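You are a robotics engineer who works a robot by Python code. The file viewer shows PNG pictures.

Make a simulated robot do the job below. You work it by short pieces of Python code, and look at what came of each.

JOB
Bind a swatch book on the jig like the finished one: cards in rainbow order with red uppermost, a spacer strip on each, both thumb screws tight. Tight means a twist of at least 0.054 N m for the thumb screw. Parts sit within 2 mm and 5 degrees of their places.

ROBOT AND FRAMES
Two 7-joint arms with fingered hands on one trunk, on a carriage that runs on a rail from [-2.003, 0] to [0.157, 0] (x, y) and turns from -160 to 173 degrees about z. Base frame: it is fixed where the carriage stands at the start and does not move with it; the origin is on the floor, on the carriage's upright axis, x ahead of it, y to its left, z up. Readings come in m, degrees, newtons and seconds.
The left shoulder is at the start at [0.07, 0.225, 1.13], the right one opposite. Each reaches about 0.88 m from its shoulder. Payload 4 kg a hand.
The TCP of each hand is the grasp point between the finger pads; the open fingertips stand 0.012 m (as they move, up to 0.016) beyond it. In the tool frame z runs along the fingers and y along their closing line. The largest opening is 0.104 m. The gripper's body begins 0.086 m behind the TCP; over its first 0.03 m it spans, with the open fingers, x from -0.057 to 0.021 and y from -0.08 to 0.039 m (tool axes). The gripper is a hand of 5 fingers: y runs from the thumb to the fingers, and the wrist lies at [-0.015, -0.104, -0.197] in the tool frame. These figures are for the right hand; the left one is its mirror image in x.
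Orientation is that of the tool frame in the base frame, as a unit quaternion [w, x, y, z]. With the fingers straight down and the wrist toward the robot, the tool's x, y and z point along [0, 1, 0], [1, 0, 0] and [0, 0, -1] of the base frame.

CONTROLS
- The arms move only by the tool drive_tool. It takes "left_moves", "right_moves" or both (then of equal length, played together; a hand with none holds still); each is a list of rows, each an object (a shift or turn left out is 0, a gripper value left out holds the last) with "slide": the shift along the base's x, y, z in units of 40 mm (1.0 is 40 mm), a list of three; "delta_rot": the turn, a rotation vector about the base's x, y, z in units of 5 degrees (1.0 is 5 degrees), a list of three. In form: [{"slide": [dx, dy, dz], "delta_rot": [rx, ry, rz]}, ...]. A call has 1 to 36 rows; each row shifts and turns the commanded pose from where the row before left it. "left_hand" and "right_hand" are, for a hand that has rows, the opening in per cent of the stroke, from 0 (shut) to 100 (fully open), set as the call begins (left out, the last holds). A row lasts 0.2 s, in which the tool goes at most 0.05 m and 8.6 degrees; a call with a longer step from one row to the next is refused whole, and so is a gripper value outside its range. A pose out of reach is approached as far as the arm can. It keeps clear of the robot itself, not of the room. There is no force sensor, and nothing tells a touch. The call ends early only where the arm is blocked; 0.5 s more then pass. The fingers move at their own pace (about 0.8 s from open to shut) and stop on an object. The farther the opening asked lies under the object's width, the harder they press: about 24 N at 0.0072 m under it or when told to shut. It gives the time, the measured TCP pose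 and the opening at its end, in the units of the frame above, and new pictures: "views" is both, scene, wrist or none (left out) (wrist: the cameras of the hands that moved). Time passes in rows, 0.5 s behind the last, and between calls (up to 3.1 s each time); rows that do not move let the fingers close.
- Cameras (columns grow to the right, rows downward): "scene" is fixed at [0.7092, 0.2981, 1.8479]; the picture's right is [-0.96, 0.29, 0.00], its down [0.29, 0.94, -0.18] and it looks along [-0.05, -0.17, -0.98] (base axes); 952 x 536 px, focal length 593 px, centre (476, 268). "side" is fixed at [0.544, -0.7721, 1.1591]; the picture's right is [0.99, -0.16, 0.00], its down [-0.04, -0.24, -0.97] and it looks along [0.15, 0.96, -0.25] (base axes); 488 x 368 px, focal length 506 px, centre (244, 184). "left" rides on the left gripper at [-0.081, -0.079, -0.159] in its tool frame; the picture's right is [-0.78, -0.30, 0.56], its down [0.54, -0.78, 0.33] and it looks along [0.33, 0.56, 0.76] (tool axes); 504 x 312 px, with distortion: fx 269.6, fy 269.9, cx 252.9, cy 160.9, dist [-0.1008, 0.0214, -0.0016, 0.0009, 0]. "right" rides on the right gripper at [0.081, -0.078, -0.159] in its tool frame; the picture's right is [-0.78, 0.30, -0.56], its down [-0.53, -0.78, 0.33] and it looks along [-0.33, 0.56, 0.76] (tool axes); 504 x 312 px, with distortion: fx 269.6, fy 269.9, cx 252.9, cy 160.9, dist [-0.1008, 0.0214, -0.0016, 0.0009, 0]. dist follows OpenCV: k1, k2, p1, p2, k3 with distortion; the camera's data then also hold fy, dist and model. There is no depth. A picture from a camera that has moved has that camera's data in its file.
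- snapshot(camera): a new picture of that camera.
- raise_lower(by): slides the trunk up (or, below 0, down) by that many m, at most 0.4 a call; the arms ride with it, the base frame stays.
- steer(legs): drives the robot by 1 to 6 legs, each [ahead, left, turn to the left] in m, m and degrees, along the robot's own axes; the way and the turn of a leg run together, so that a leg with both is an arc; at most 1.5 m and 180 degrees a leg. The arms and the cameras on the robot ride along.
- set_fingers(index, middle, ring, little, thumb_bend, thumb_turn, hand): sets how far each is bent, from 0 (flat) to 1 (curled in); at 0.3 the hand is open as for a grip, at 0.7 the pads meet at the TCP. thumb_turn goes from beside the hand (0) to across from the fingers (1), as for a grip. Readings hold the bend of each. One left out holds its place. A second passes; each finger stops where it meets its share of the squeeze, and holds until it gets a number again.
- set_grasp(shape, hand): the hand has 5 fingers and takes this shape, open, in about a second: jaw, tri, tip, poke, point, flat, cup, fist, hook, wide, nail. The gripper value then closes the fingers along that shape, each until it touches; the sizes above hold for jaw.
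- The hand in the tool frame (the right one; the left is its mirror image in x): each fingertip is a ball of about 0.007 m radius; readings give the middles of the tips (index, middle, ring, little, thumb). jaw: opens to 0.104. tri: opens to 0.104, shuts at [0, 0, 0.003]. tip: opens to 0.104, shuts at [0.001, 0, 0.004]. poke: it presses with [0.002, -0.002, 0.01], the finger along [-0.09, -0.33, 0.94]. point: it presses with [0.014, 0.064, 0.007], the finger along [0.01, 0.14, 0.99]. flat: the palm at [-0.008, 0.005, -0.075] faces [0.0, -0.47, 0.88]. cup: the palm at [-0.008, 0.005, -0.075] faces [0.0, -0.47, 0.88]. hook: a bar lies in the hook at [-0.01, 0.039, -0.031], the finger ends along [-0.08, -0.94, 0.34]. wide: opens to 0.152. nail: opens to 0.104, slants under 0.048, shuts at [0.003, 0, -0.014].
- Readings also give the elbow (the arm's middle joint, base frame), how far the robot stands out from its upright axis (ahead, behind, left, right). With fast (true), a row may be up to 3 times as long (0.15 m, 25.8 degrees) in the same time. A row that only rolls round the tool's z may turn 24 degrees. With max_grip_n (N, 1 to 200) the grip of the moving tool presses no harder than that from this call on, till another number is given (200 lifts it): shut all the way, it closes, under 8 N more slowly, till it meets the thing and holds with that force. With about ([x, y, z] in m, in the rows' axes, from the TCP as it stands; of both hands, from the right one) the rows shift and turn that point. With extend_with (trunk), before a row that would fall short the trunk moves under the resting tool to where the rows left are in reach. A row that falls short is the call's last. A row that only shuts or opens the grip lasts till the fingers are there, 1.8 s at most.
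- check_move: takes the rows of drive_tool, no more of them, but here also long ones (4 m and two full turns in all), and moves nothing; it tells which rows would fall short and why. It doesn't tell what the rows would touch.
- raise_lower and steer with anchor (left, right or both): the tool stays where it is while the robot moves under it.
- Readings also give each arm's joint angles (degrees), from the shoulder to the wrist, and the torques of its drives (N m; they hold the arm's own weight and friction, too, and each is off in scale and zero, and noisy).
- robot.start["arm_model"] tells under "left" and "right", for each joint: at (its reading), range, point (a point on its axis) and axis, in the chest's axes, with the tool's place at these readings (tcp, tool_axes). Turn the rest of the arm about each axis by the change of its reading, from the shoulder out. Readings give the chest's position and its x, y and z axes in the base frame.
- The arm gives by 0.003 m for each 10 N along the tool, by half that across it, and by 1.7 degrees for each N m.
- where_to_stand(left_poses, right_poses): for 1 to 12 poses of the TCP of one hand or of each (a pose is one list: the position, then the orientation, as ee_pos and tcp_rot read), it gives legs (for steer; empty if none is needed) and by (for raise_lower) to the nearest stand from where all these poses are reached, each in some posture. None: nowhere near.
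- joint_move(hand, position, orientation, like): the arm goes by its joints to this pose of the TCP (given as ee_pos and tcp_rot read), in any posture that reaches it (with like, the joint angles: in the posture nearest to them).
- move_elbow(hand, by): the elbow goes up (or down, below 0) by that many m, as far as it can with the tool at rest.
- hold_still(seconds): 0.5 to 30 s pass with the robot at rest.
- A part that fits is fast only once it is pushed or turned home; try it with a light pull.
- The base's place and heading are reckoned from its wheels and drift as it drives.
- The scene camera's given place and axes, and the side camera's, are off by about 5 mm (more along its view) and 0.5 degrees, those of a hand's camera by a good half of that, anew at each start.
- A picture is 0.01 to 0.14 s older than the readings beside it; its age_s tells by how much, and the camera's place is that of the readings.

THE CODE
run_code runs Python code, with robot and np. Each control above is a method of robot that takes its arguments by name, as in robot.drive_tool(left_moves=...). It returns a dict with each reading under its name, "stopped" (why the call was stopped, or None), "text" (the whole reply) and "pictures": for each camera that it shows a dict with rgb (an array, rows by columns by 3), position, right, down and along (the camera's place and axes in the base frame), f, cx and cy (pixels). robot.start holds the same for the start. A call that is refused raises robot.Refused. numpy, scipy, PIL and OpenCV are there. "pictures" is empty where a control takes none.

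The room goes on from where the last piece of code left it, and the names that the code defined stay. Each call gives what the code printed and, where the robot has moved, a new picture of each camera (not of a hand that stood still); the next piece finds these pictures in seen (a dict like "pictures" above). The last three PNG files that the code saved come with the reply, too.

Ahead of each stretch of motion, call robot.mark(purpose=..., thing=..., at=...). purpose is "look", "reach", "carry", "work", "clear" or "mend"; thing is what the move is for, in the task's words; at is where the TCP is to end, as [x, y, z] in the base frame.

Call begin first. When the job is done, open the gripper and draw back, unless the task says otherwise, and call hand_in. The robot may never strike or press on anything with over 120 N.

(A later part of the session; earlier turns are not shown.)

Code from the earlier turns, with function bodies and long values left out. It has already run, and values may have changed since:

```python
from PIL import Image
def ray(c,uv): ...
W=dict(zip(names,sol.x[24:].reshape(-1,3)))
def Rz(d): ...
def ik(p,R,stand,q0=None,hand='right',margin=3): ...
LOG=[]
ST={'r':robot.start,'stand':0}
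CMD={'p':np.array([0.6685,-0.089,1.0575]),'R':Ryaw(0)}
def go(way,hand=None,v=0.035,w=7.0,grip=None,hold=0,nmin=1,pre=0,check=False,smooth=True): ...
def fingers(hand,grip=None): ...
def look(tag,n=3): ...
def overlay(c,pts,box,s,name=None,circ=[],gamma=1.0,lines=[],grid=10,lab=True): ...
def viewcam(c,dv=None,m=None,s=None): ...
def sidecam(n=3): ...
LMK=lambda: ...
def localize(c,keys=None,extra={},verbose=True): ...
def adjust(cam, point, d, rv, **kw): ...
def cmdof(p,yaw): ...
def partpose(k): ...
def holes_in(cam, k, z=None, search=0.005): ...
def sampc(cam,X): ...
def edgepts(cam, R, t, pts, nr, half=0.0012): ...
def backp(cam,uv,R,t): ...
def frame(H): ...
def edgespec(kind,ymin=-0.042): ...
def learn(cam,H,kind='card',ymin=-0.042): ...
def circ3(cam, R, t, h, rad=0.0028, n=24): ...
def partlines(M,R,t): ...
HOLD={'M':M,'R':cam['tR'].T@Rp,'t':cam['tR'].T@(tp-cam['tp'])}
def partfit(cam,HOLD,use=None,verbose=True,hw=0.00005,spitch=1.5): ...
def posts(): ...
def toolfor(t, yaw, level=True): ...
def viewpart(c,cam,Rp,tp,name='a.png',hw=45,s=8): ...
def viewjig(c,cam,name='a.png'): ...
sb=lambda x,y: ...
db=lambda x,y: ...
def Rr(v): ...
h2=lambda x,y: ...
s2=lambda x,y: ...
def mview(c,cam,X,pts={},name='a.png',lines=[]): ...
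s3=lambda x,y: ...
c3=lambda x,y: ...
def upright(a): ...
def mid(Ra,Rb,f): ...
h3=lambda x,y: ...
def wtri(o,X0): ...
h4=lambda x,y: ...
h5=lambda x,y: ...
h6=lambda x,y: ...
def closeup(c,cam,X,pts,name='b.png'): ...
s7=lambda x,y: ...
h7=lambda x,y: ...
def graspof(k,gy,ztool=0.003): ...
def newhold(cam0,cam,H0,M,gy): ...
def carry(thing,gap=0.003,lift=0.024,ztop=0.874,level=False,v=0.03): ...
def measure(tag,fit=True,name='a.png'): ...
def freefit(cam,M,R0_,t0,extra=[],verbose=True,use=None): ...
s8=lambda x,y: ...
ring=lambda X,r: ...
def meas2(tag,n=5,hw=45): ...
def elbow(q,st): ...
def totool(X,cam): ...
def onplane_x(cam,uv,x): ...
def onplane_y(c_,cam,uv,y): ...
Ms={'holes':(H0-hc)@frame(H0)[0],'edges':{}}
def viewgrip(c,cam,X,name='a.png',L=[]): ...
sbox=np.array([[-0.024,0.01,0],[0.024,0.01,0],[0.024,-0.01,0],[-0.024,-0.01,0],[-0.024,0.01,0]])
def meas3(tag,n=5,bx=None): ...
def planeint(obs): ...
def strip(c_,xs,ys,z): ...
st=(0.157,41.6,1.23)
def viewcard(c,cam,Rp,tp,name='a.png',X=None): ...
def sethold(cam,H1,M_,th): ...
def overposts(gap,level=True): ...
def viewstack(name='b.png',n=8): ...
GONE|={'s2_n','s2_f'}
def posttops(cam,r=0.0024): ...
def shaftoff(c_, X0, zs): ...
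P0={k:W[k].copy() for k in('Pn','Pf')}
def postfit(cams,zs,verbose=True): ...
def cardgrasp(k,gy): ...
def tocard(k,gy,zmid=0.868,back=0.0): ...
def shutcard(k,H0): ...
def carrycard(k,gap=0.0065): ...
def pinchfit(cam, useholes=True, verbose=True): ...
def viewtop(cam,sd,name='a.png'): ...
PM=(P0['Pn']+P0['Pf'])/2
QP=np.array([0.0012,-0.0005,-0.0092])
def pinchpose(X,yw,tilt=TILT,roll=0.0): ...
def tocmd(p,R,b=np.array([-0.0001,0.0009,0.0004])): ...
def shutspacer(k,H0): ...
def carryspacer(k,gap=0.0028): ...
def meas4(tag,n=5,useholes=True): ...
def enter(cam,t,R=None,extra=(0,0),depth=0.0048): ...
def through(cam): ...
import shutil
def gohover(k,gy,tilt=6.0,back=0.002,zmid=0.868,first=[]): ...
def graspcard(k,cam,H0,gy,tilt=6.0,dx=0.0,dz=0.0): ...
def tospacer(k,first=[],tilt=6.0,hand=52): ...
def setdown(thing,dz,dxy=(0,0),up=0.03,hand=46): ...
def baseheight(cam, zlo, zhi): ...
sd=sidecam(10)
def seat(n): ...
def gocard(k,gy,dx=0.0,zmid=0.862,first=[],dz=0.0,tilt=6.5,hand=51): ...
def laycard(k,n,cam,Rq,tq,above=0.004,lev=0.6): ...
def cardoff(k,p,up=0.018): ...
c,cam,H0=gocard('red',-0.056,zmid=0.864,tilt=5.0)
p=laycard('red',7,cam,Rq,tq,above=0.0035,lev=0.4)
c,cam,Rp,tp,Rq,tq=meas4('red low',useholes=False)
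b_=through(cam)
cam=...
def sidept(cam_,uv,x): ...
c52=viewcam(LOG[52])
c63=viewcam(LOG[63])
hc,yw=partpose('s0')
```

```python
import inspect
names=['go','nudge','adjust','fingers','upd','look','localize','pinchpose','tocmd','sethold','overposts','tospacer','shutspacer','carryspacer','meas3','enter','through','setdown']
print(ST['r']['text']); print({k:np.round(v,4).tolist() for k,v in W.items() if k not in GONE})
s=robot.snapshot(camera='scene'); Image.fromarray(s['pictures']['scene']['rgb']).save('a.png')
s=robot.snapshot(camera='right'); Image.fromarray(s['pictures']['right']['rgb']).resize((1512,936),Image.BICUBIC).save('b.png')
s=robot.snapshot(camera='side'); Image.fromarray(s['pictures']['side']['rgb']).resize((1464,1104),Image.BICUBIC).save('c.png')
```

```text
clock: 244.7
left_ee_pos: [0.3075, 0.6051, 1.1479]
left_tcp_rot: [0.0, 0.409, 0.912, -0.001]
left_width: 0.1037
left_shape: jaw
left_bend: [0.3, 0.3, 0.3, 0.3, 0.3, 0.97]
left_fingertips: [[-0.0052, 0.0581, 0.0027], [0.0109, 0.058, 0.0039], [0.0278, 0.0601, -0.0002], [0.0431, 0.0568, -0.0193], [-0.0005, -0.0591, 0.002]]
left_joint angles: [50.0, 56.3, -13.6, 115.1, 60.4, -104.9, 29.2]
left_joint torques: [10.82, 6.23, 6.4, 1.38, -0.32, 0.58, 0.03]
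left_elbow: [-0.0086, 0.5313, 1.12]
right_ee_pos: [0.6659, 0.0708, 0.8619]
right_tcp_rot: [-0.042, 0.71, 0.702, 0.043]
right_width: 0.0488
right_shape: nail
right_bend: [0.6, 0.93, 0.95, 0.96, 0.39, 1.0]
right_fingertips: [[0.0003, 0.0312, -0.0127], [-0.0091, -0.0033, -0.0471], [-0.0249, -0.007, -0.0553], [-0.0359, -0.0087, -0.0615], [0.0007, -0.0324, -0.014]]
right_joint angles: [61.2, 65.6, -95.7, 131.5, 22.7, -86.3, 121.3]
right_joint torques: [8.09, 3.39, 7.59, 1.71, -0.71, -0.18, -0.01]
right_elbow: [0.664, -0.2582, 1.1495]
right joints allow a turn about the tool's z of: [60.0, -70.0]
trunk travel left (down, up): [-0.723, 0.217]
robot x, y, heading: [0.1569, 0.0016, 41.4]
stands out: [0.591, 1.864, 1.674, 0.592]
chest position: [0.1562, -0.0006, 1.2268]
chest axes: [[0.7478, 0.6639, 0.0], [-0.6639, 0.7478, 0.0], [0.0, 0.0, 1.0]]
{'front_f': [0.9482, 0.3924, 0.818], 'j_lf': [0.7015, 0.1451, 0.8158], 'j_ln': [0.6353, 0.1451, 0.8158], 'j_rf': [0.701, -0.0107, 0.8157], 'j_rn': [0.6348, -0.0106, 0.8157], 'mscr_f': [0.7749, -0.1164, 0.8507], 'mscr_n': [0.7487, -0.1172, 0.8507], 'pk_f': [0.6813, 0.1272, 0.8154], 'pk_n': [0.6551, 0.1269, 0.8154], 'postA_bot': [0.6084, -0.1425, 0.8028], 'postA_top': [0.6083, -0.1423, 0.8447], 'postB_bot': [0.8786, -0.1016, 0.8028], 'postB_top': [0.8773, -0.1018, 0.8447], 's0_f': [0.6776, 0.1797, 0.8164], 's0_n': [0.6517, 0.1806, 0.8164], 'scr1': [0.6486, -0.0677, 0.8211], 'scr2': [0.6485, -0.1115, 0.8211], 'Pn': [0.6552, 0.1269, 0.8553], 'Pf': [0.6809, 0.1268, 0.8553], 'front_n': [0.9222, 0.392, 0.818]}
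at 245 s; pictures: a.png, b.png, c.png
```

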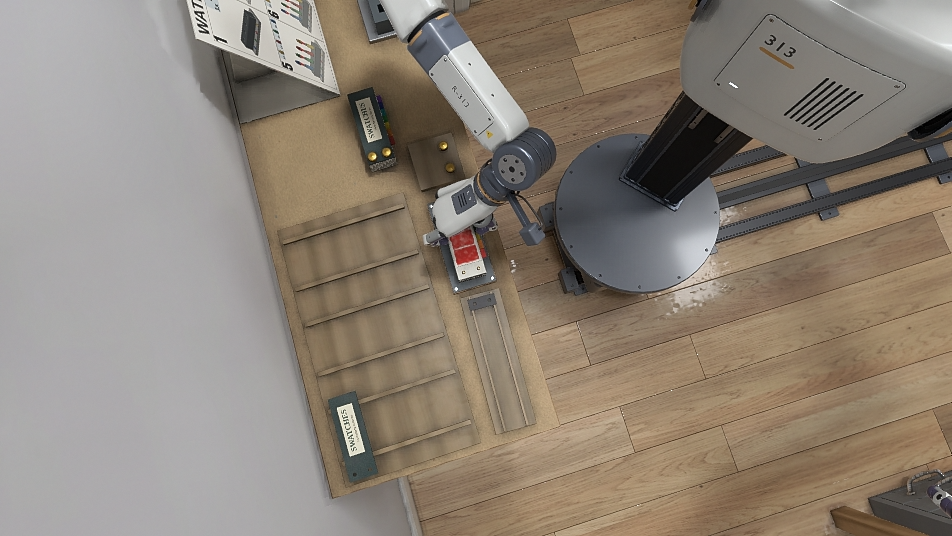

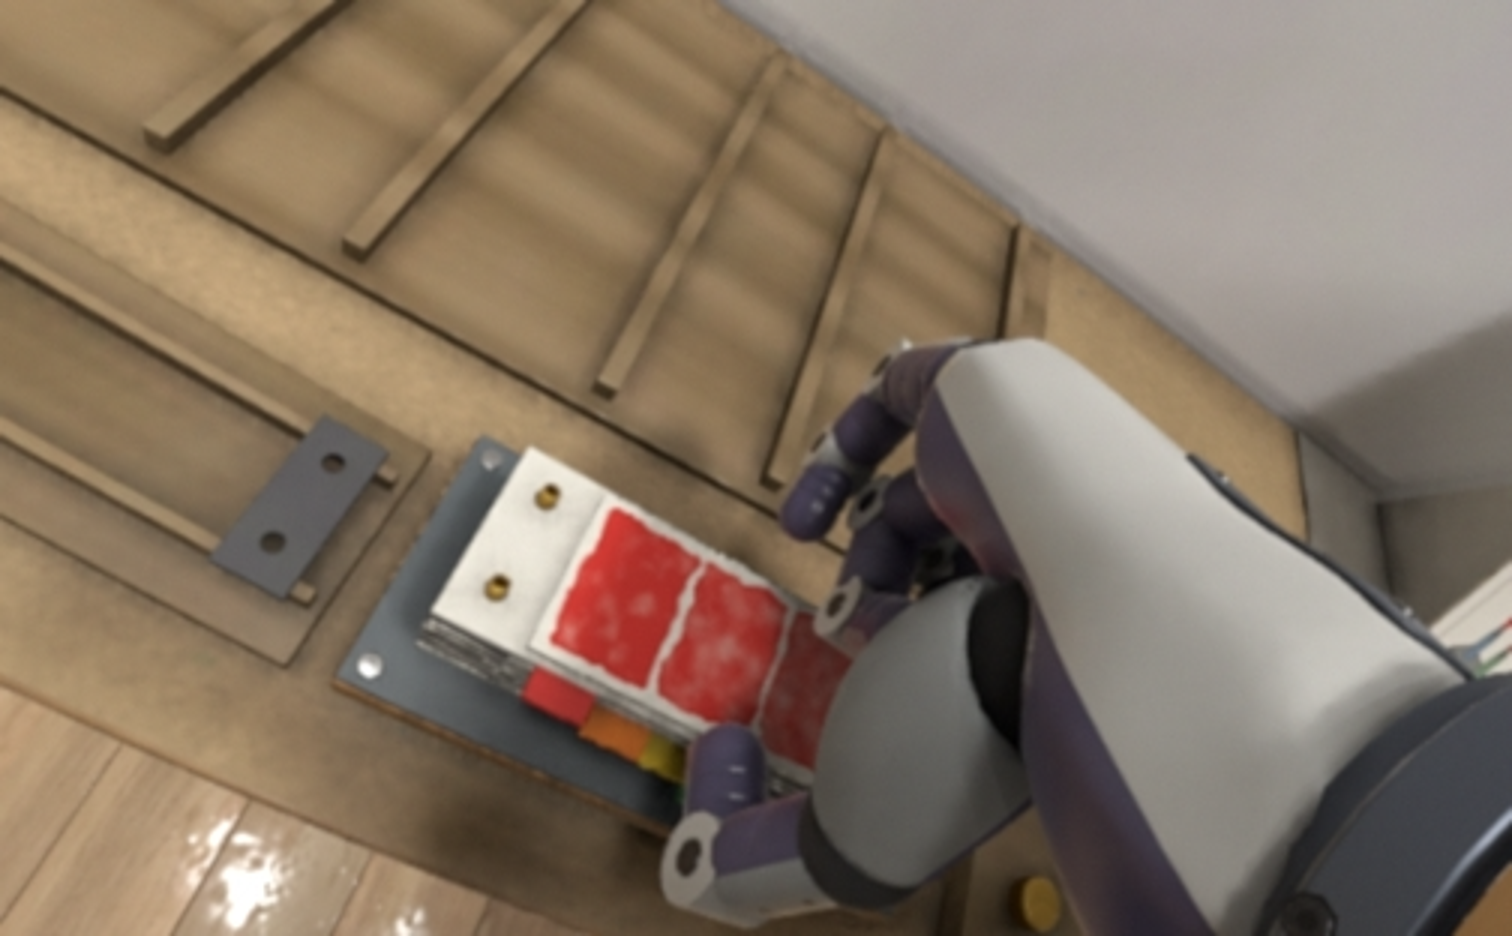

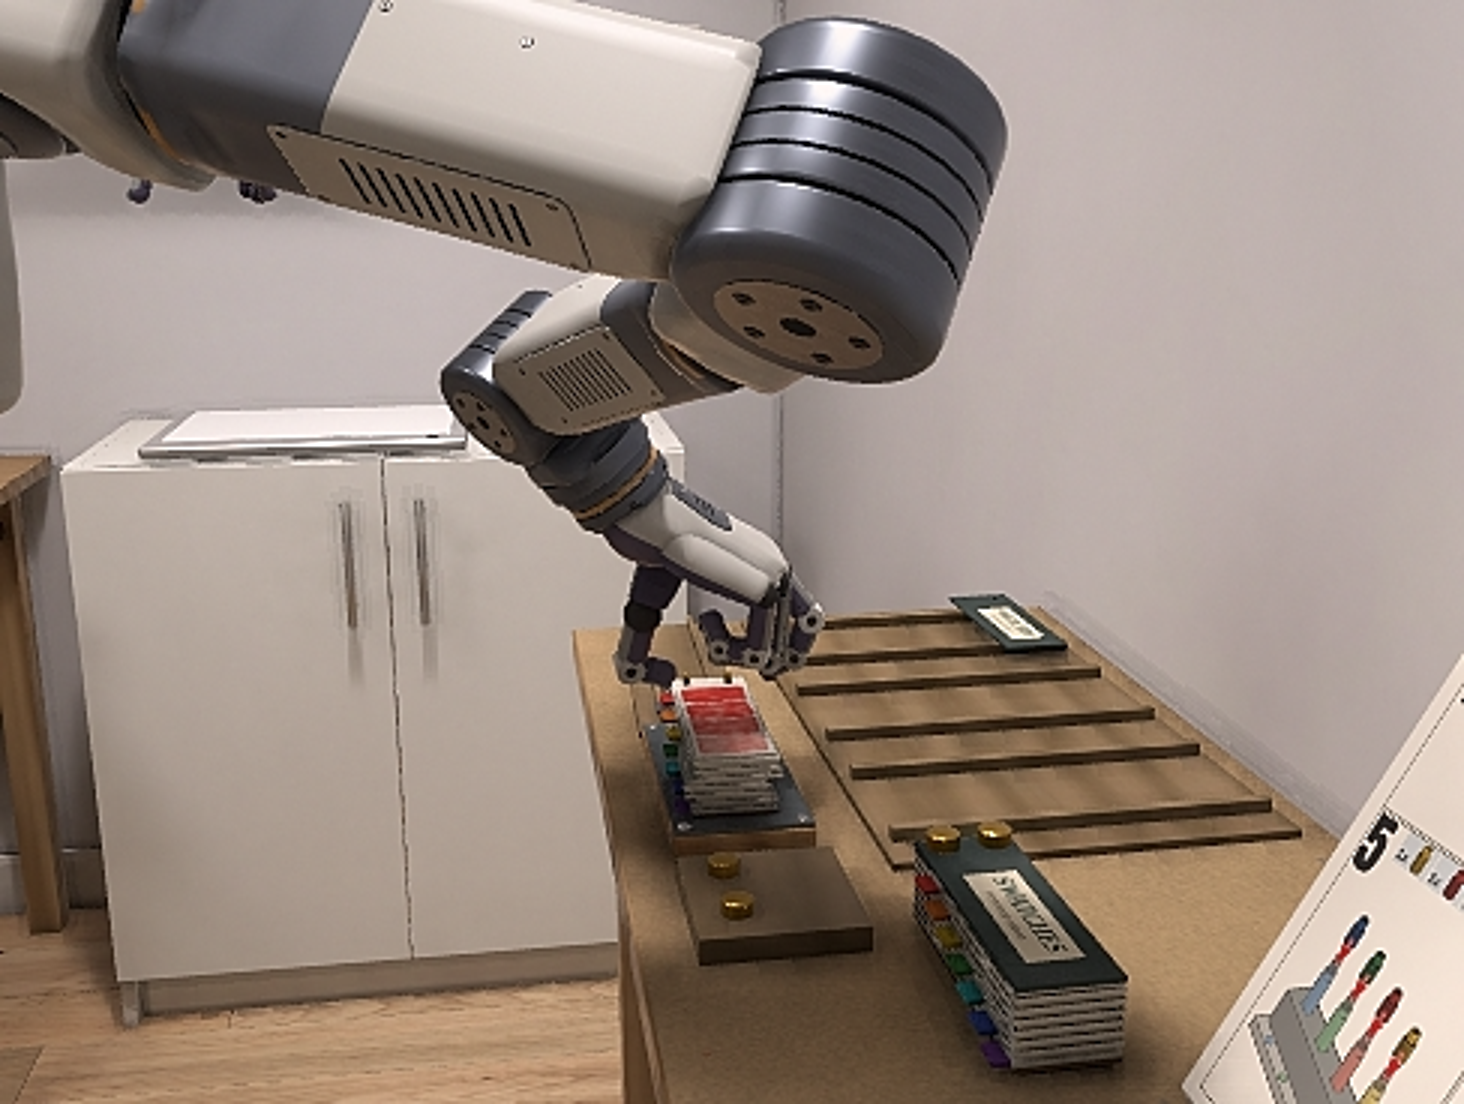

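```python
k='s0'; hc,yw=partpose(k); g,Rg=pinchpose(hc,yw,-15.0); pc,Rc=tocmd(g,Rg)
p=CMD['p'].copy(); Rmid=pinchpose(hc,yw,-6.0)[1]
way=[(np.array([0.6665,0.125,0.874]),Rmid),(pc+[0,0.006,0.045],Rc),(pc+[0,0.002,0.018],Rc),(pc+[0,0,0.007],Rc)]
go(way+[(pc,Rc)],v=0.04,check=True)
robot.mark(purpose='reach',thing='spacer strip',at=[float(x) for x in pc])
go(way,v=0.04,hand=52)
c=look('above s0',n=5); cam=localize(c); e=1000*(cam['tp']-g); H0=holes_in(cam,k); print('off',e, 1000*(H0-[W['s0_n'],W['s0_f']]))
viewgrip(c,cam,H0.mean(0)+[0,-0.03,0.03]); Image.fromarray(np.clip(c['rgb'],0,255).astype(np.uint8)).resize((1512,936),Image.BICUBIC).save('b.png')
sd=sidecam(6); overlay(sd,{k:P0[k] for k in P0},(205,185,295,265),12,'c.png',gamma=0.7,lab=False);
```

```text
every row is in reach
right fingertips at the last pose, as now bent (base frame): [[0.696, 0.18, 0.82], [0.661, 0.18, 0.856], [0.657, 0.167, 0.868], [0.656, 0.158, 0.877], [0.633, 0.182, 0.821]]
t 246.4 stop None p [0.664  0.1771 0.815 ] yaw -1.98 tilt 0.15 -15.04 w 0.0538 q [64.0, 33.1, -95.5, 100.8, 36.5, -103.9, 110.8] chest [0.1568, 0.0017, 1.2288]
   rows 7 meas-cmd mm [-1.144   1.3377  0.5662]
look 116 above s0
 loc above s0 s0_f s0_n rms 0.04
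   tcp(map) [0.6638 0.1769 0.8144] true-cmd [-1.4  1.3 -0. ] [-0.02  0.02 -0.06]
   hole [0.6517 0.1805 0.8164] r 2.68 e 0.04 con 2.6
   hole [0.6776 0.1797 0.8164] r 2.72 e 0.05 con 1.9
   spacing 25.94 yaw -1.65
off [-1.2589  0.3789  6.5967] [[ 0.0179 -0.0679  0.    ]
 [ 0.0157  0.043   0.    ]]
at 246 s; pictures: scene, right, side, a.png, b.png, c.png
```

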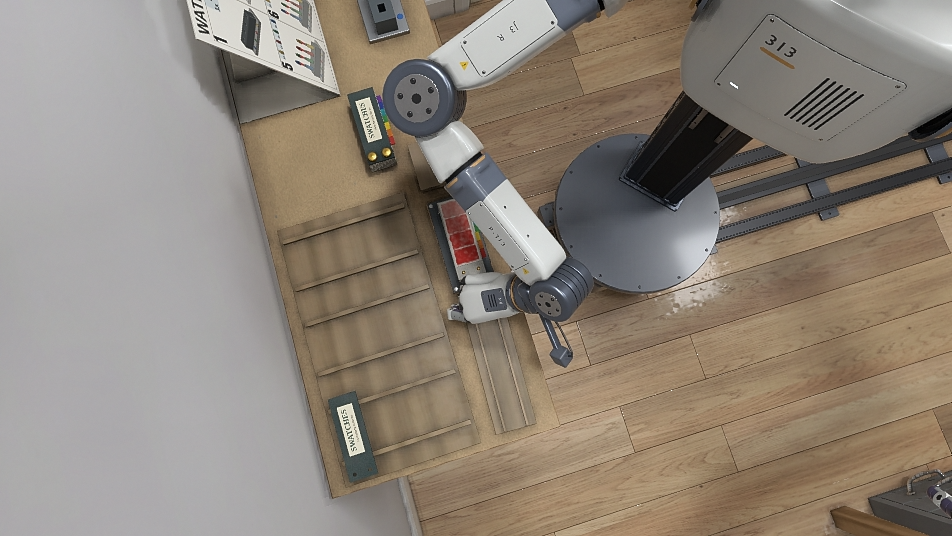

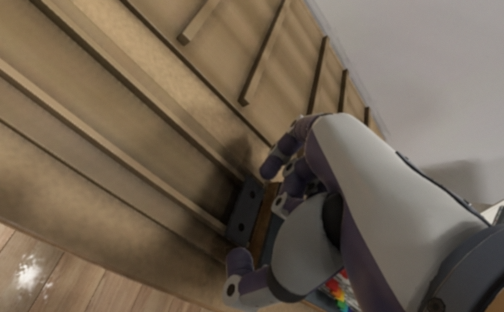

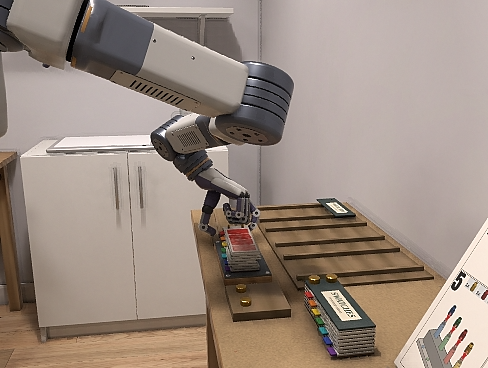

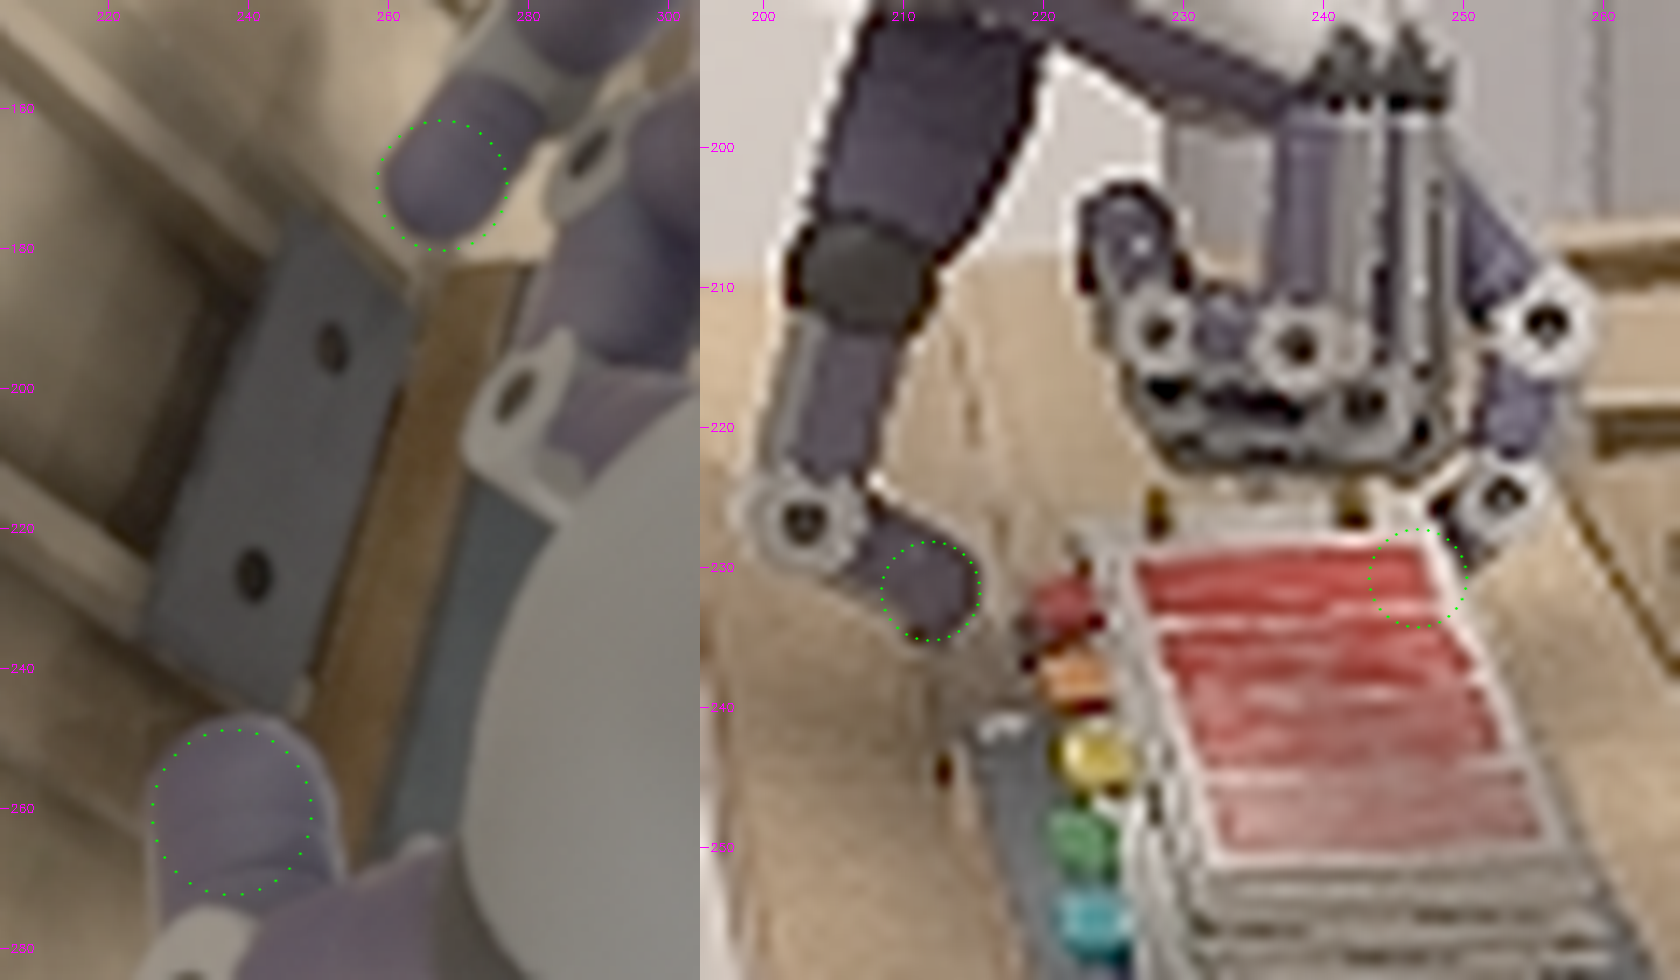

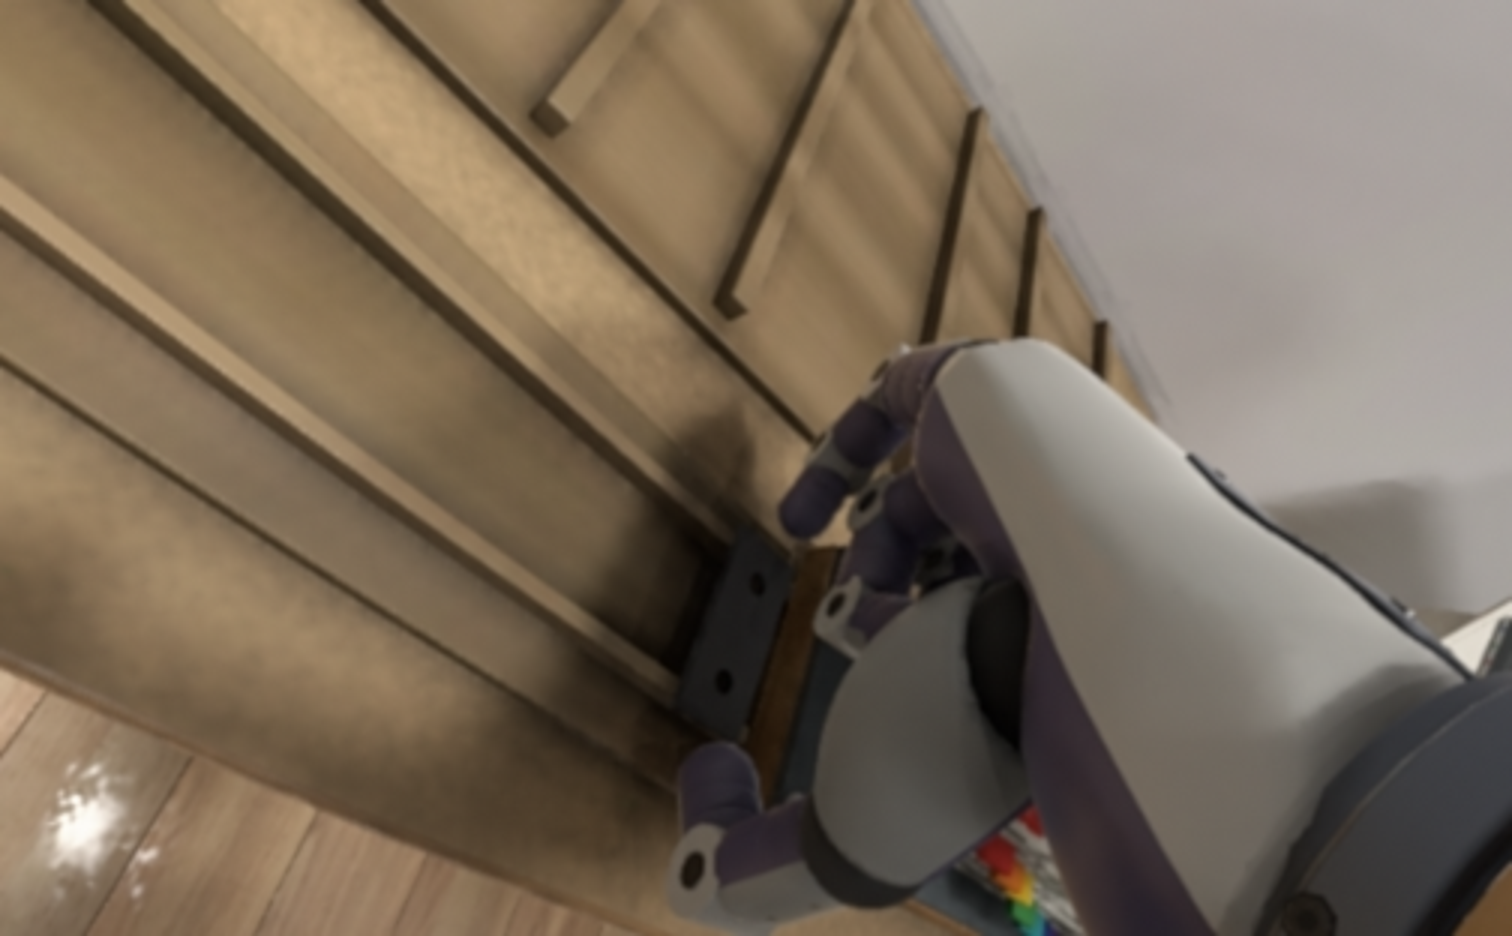

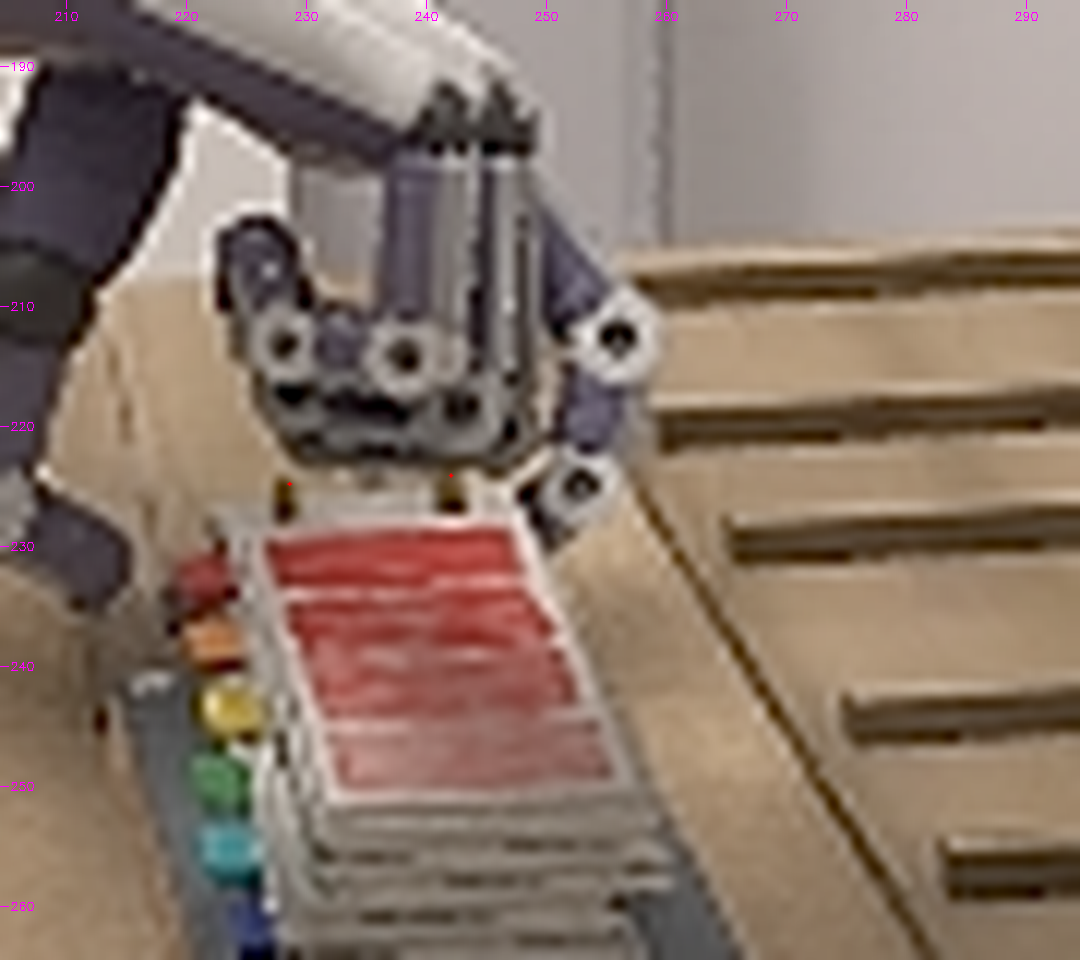

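```python
go((pc+[0.0007,0,0],Rc),nmin=3)
c=look('at s0',n=5); cam=localize(c); e=1000*(cam['tp']-g); H0=holes_in(cam,k); print('off',e)
assert abs(e[0])<1.8 and abs(e[1])<2 and -1.5<e[2]<1.0
fingers(0,5)
c=look('s0 gripped',n=6); GONE.update({'s0_n','s0_f'}); cam=localize(c); H1=holes_in(cam,H0); print(1000*(H1-H0))
Rh,th_=frame(H0); viewgrip(c,cam,H0.mean(0)+[0,-0.03,0.03],L=[sbox@Rh.T+th_])
```

```text
t 247.3 stop None p [0.6652 0.1768 0.8082] yaw -1.97 tilt 0.07 -14.95 w 0.0538 q [63.4, 32.9, -95.7, 99.9, 35.8, -103.0, 110.9] chest [0.1569, 0.0012, 1.2288]
   rows 3 meas-cmd mm [-0.644   1.0377  0.7662]
look 117 at s0
 loc at s0 s0_f s0_n rms 0.05
   tcp(map) [0.6652 0.1765 0.8074] true-cmd [-0.6  0.8 -0. ] [ 0.02  0.   -0.11]
   hole [0.6517 0.1805 0.8164] r 2.67 e 0.05 con 2.4
   hole [0.6776 0.1798 0.8164] r 2.67 e 0.06 con 1.6
   spacing 25.96 yaw -1.61
off [ 0.2237 -0.0608 -0.4271]
t 248.6 stop None p [0.6649 0.177  0.8085] yaw -2.05 tilt 0.06 -14.78 w 0.0424 q [63.4, 32.9, -95.7, 99.9, 35.9, -103.0, 110.9] chest [0.157, 0.0, 1.229]
   tips [[0.0008, 0.0278, -0.0137], [-0.0089, -0.0041, -0.0511], [-0.0254, -0.0073, -0.0589], [-0.036, -0.0082, -0.0652], [0.0013, -0.0286, -0.0153]] [0.63, 0.96, 0.98, 0.99, 0.42, 1.0]
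look 118 s0 gripped
 loc s0 gripped  rms 0.00
   tcp(map) [0.6651 0.1765 0.8078] true-cmd [-0.8  0.9  0.4] [ 0.1   0.01 -0.12]
   hole [0.6526 0.18   0.8164] r 2.67 e 0.05 con 2.3
   hole [0.6785 0.1793 0.8164] r 2.78 e 0.17 con 1.0
   spacing 25.91 yaw -1.50
[[ 0.9531 -0.5357  0.    ]
 [ 0.9128 -0.4844  0.    ]]
at 249 s; pictures: scene, right, side, a.png
```

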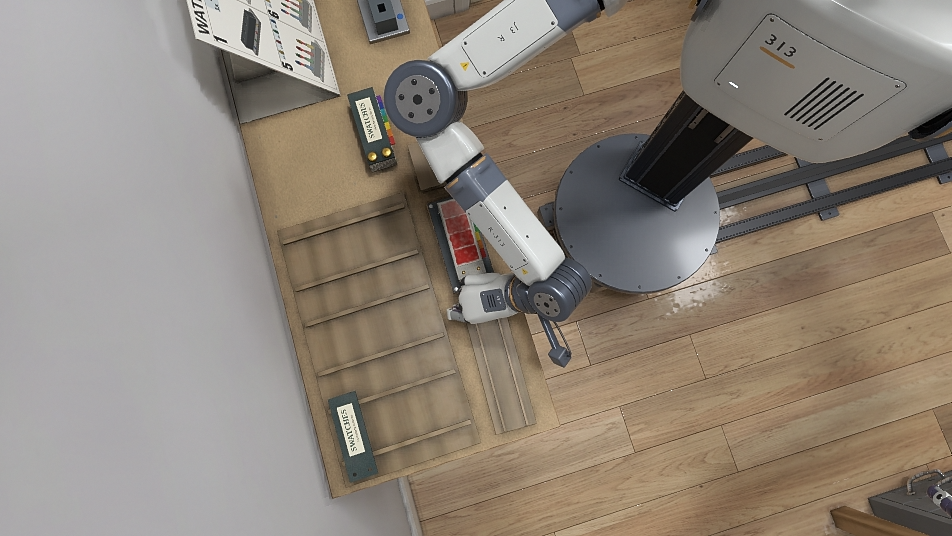

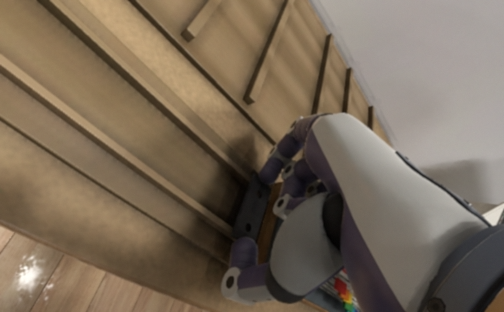

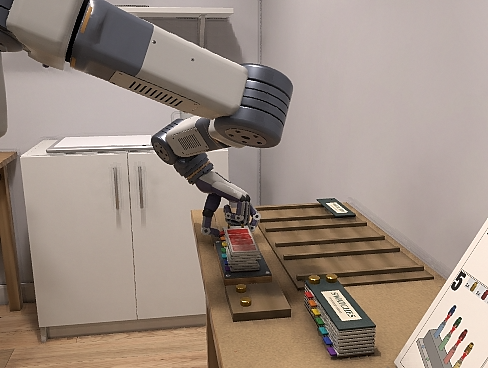

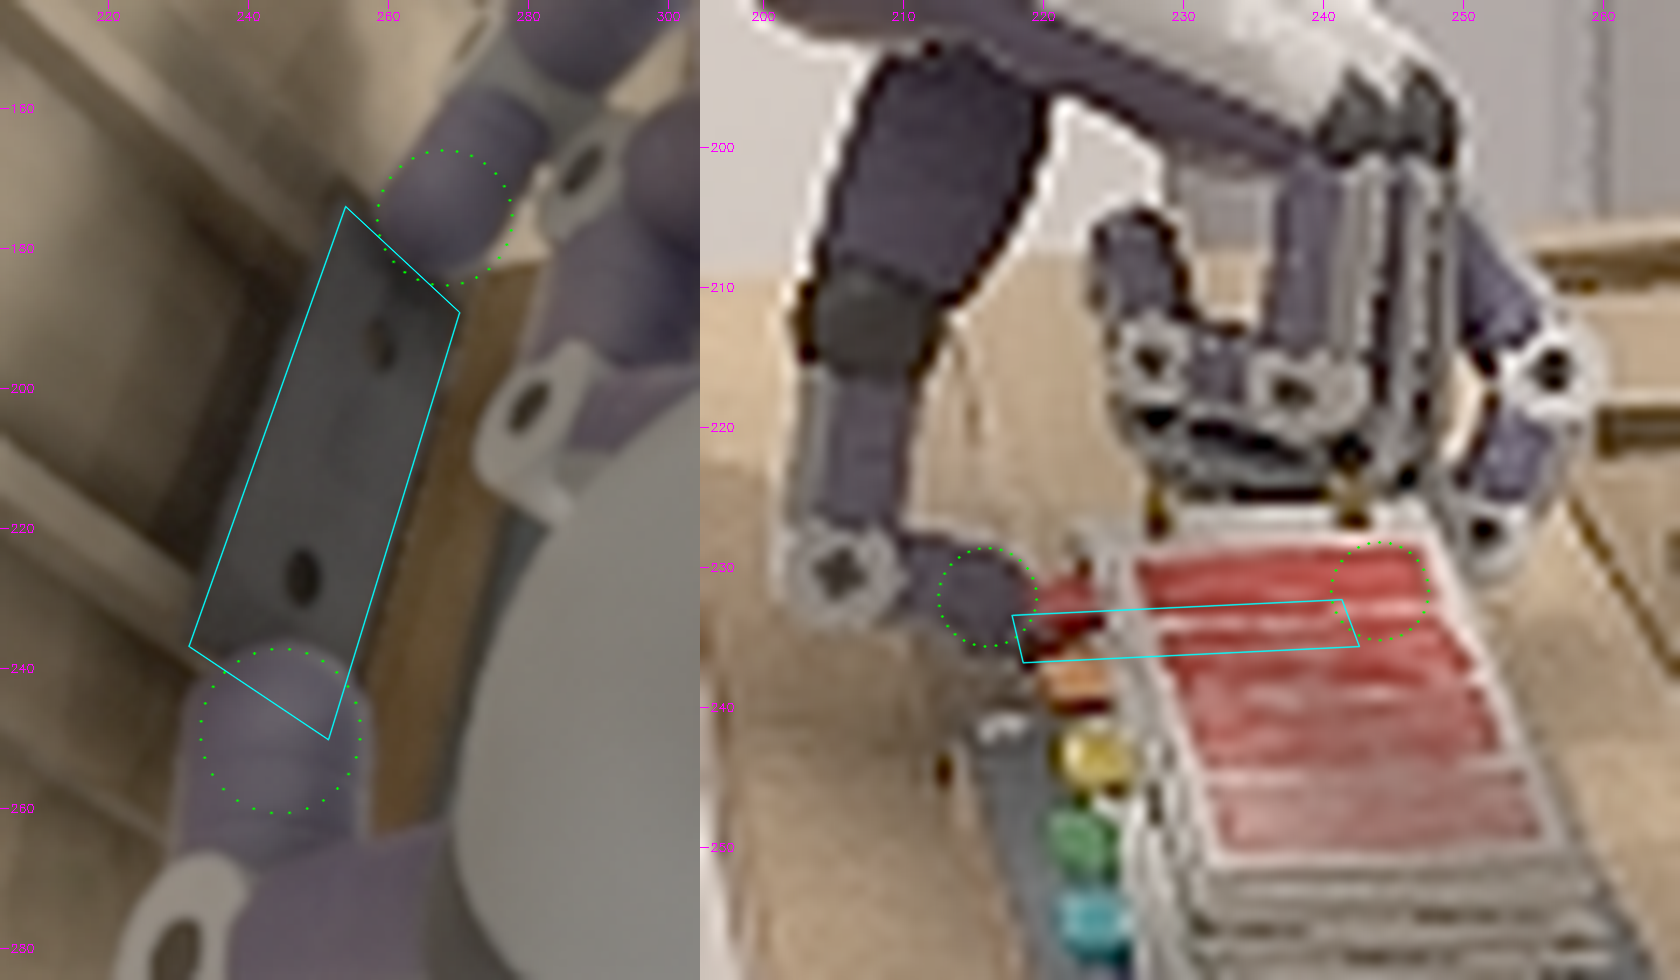

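```python
Xp=cam['tp']+cam['tR']@QP; print(Xp)
robot.mark(purpose='carry',thing='spacer strip',at=[0.668,0.126,0.846])
d=Rz(yw)@[0,0.027,0]; ax=Rz(yw)@[1,0,0]
w1=adjust(cam,Xp,d*0.5,ax*7); w2=adjust(cam,Xp,d,ax*19.5)
go([w1,w2],v=0.01,w=6)
print(ST['r']['right_fingertips'])
c=look('s0 drawn out',n=6); cam=localize(c); H2=holes_in(cam,H0+d); print(1000*(H2-H0-d), cam['tp']+cam['tR']@QP)
Rh,th_=frame(H2); viewgrip(c,cam,H2.mean(0)+[0,-0.03,0.03],L=[sbox@Rh.T+th_])
for kk,(pts_,ax_) in Ms['edges'].items():
    nr=np.zeros_like(pts_); nr[:,ax_]=1; uv,g_=edgepts(cam,Rh,th_,pts_,nr,half=0.0015); e=backp(cam,uv,Rh,th_)[:,ax_]-pts_[:,ax_]; print('   edge',kk,np.round(1000*e,1))
```

```text
[0.6647 0.1801 0.8164]
t 250.0 stop None p [0.6667 0.2058 0.8083] yaw -1.87 tilt -0.00 4.78 w 0.0421 q [60.7, 38.9, -94.0, 106.7, 26.2, -90.1, 121.9] chest [0.1559, 0.0009, 1.2272]
   rows 5 meas-cmd mm [-0.1405 -0.0128  1.5512]
[[0.0022, 0.0275, -0.0138], [-0.0092, -0.0027, -0.0566], [-0.0251, -0.0061, -0.064], [-0.0374, -0.0056, -0.0689], [0.0013, -0.0286, -0.0153]]
look 119 s0 drawn out
 loc s0 drawn out  rms 0.00
   tcp(map) [0.6664 0.2064 0.8077] true-cmd [-0.4  0.7  0.9] [ 0.19  0.   -0.01]
   hole [0.6537 0.2075 0.8164] r 2.70 e 0.04 con 2.5
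   hole [0.6796 0.2065 0.8164] r 2.79 e 0.04 con 2.1
   spacing 25.97 yaw -2.10
[[ 1.0903 -0.011   0.    ]
 [ 1.092  -0.2289  0.    ]] [0.666  0.2069 0.8169]
   edge left [-0.3 -0.2 -0.2 -0.2 -0.1 -0.2 -0.2 -0.2 -0.2 -0.1 -0.2  0.7]
   edge right [ 0.2  0.1  0.5  0.2  0.5  0.6  0.5 -0.2 -0.6]
at 250 s; pictures: scene, right, side, a.png
```

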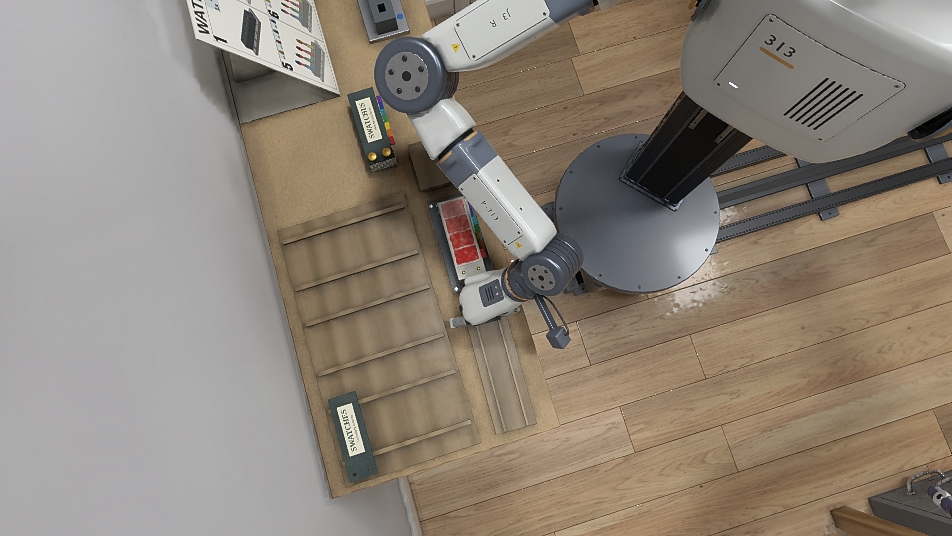

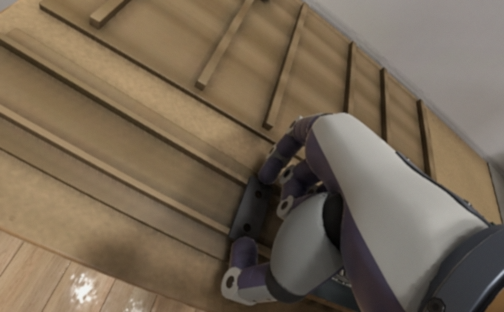

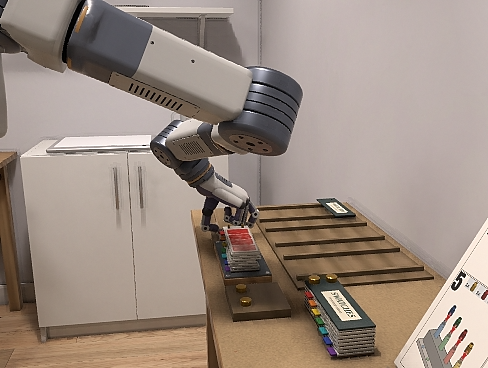

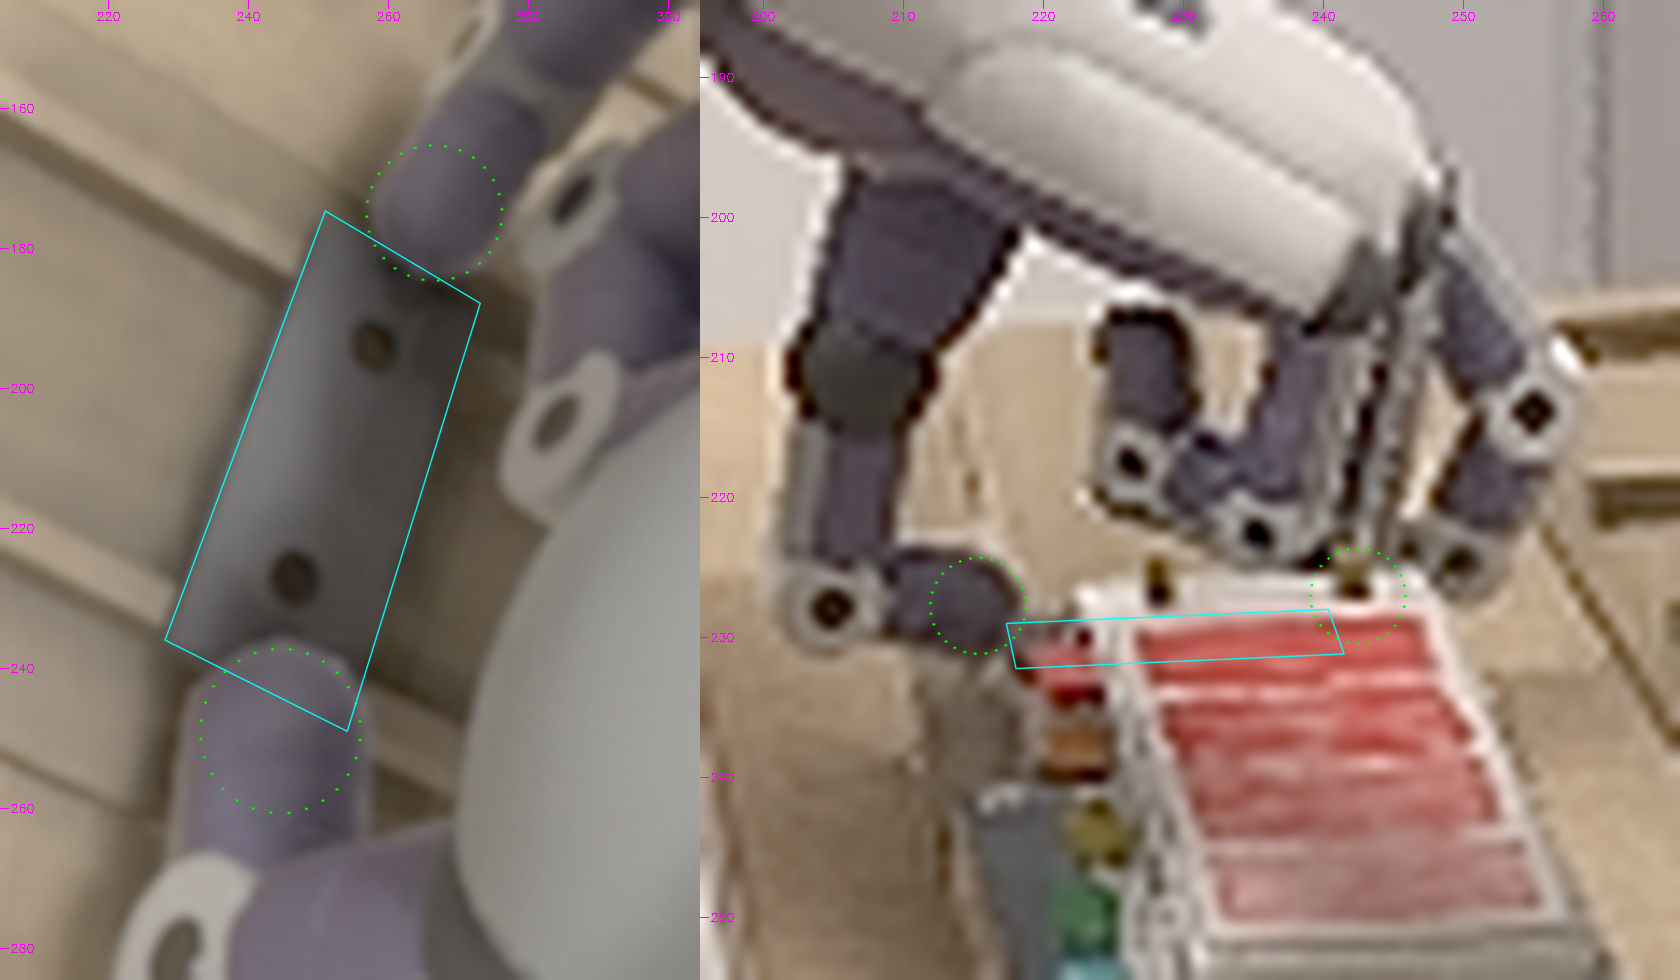

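```python
sethold(cam,H2,Ms,0.002); HOLD['t']=HOLD['t']+cam['tR'].T@[0,0,-0.0004]; HOLD['R']=cam['tR'].T@Rr([0,1.3,0])@cam['tR']@HOLD['R']
pc,Rc=overposts(0.0028); p=CMD['p'].copy(); print(pc)
go([(p+[0,0,0.006],CMD['R']),(p+[0,0,0.016],CMD['R']),(p+[0,-0.002,0.034],Rc),(p+[0,-0.024,0.056],Rc),(pc+[0,0.018,0.015],Rc),(pc+[0,0.0005,0.008],Rc),(pc,Rc)],v=0.036)
print(ST['r']['right_fingertips']); c,cam,Rp,tp=meas3('s0 over posts')
```

```text
hold [ 0.0013  0.0002 -0.0087]
[0.6684 0.126  0.8511]
t 252.0 stop None p [0.6663 0.1261 0.8529] yaw -0.05 tilt -1.21 5.11 w 0.042 q [62.6, 54.1, -95.2, 123.7, 24.6, -91.1, 121.1] chest [0.1561, 0.0012, 1.2274]
   rows 9 meas-cmd mm [-2.1083  0.0771  1.822 ]
[[0.0022, 0.0275, -0.0138], [-0.0092, -0.0027, -0.0566], [-0.0251, -0.0061, -0.064], [-0.0374, -0.0056, -0.0689], [0.0013, -0.0286, -0.0153]]
look 120 s0 over posts
 loc s0 over posts j_lf j_ln rms 0.07
   tcp(map) [0.6673 0.1268 0.852 ] true-cmd [-1.1  0.8  0.9] [0.24 0.01 0.03]
   as held [-0.73  0.09  5.01] [ 0.24  0.01 -0.27]
   holes seen-held [[-0.14, 0.08], [0.29, -0.15]] ['2.78/0.26/2.6', '2.78/0.05/2.3']
   edge left [0.6 0.6 0.7 0.6 0.4 0.3 0.6 0.6 0.5 0.6 0.6 0.6]
   edge right [-0.6 -0.1 -0.2 -1.2 -1.3 -1.1 -0.6  0.2  0.3]
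at 252 s; pictures: scene, right, side, a.png
```

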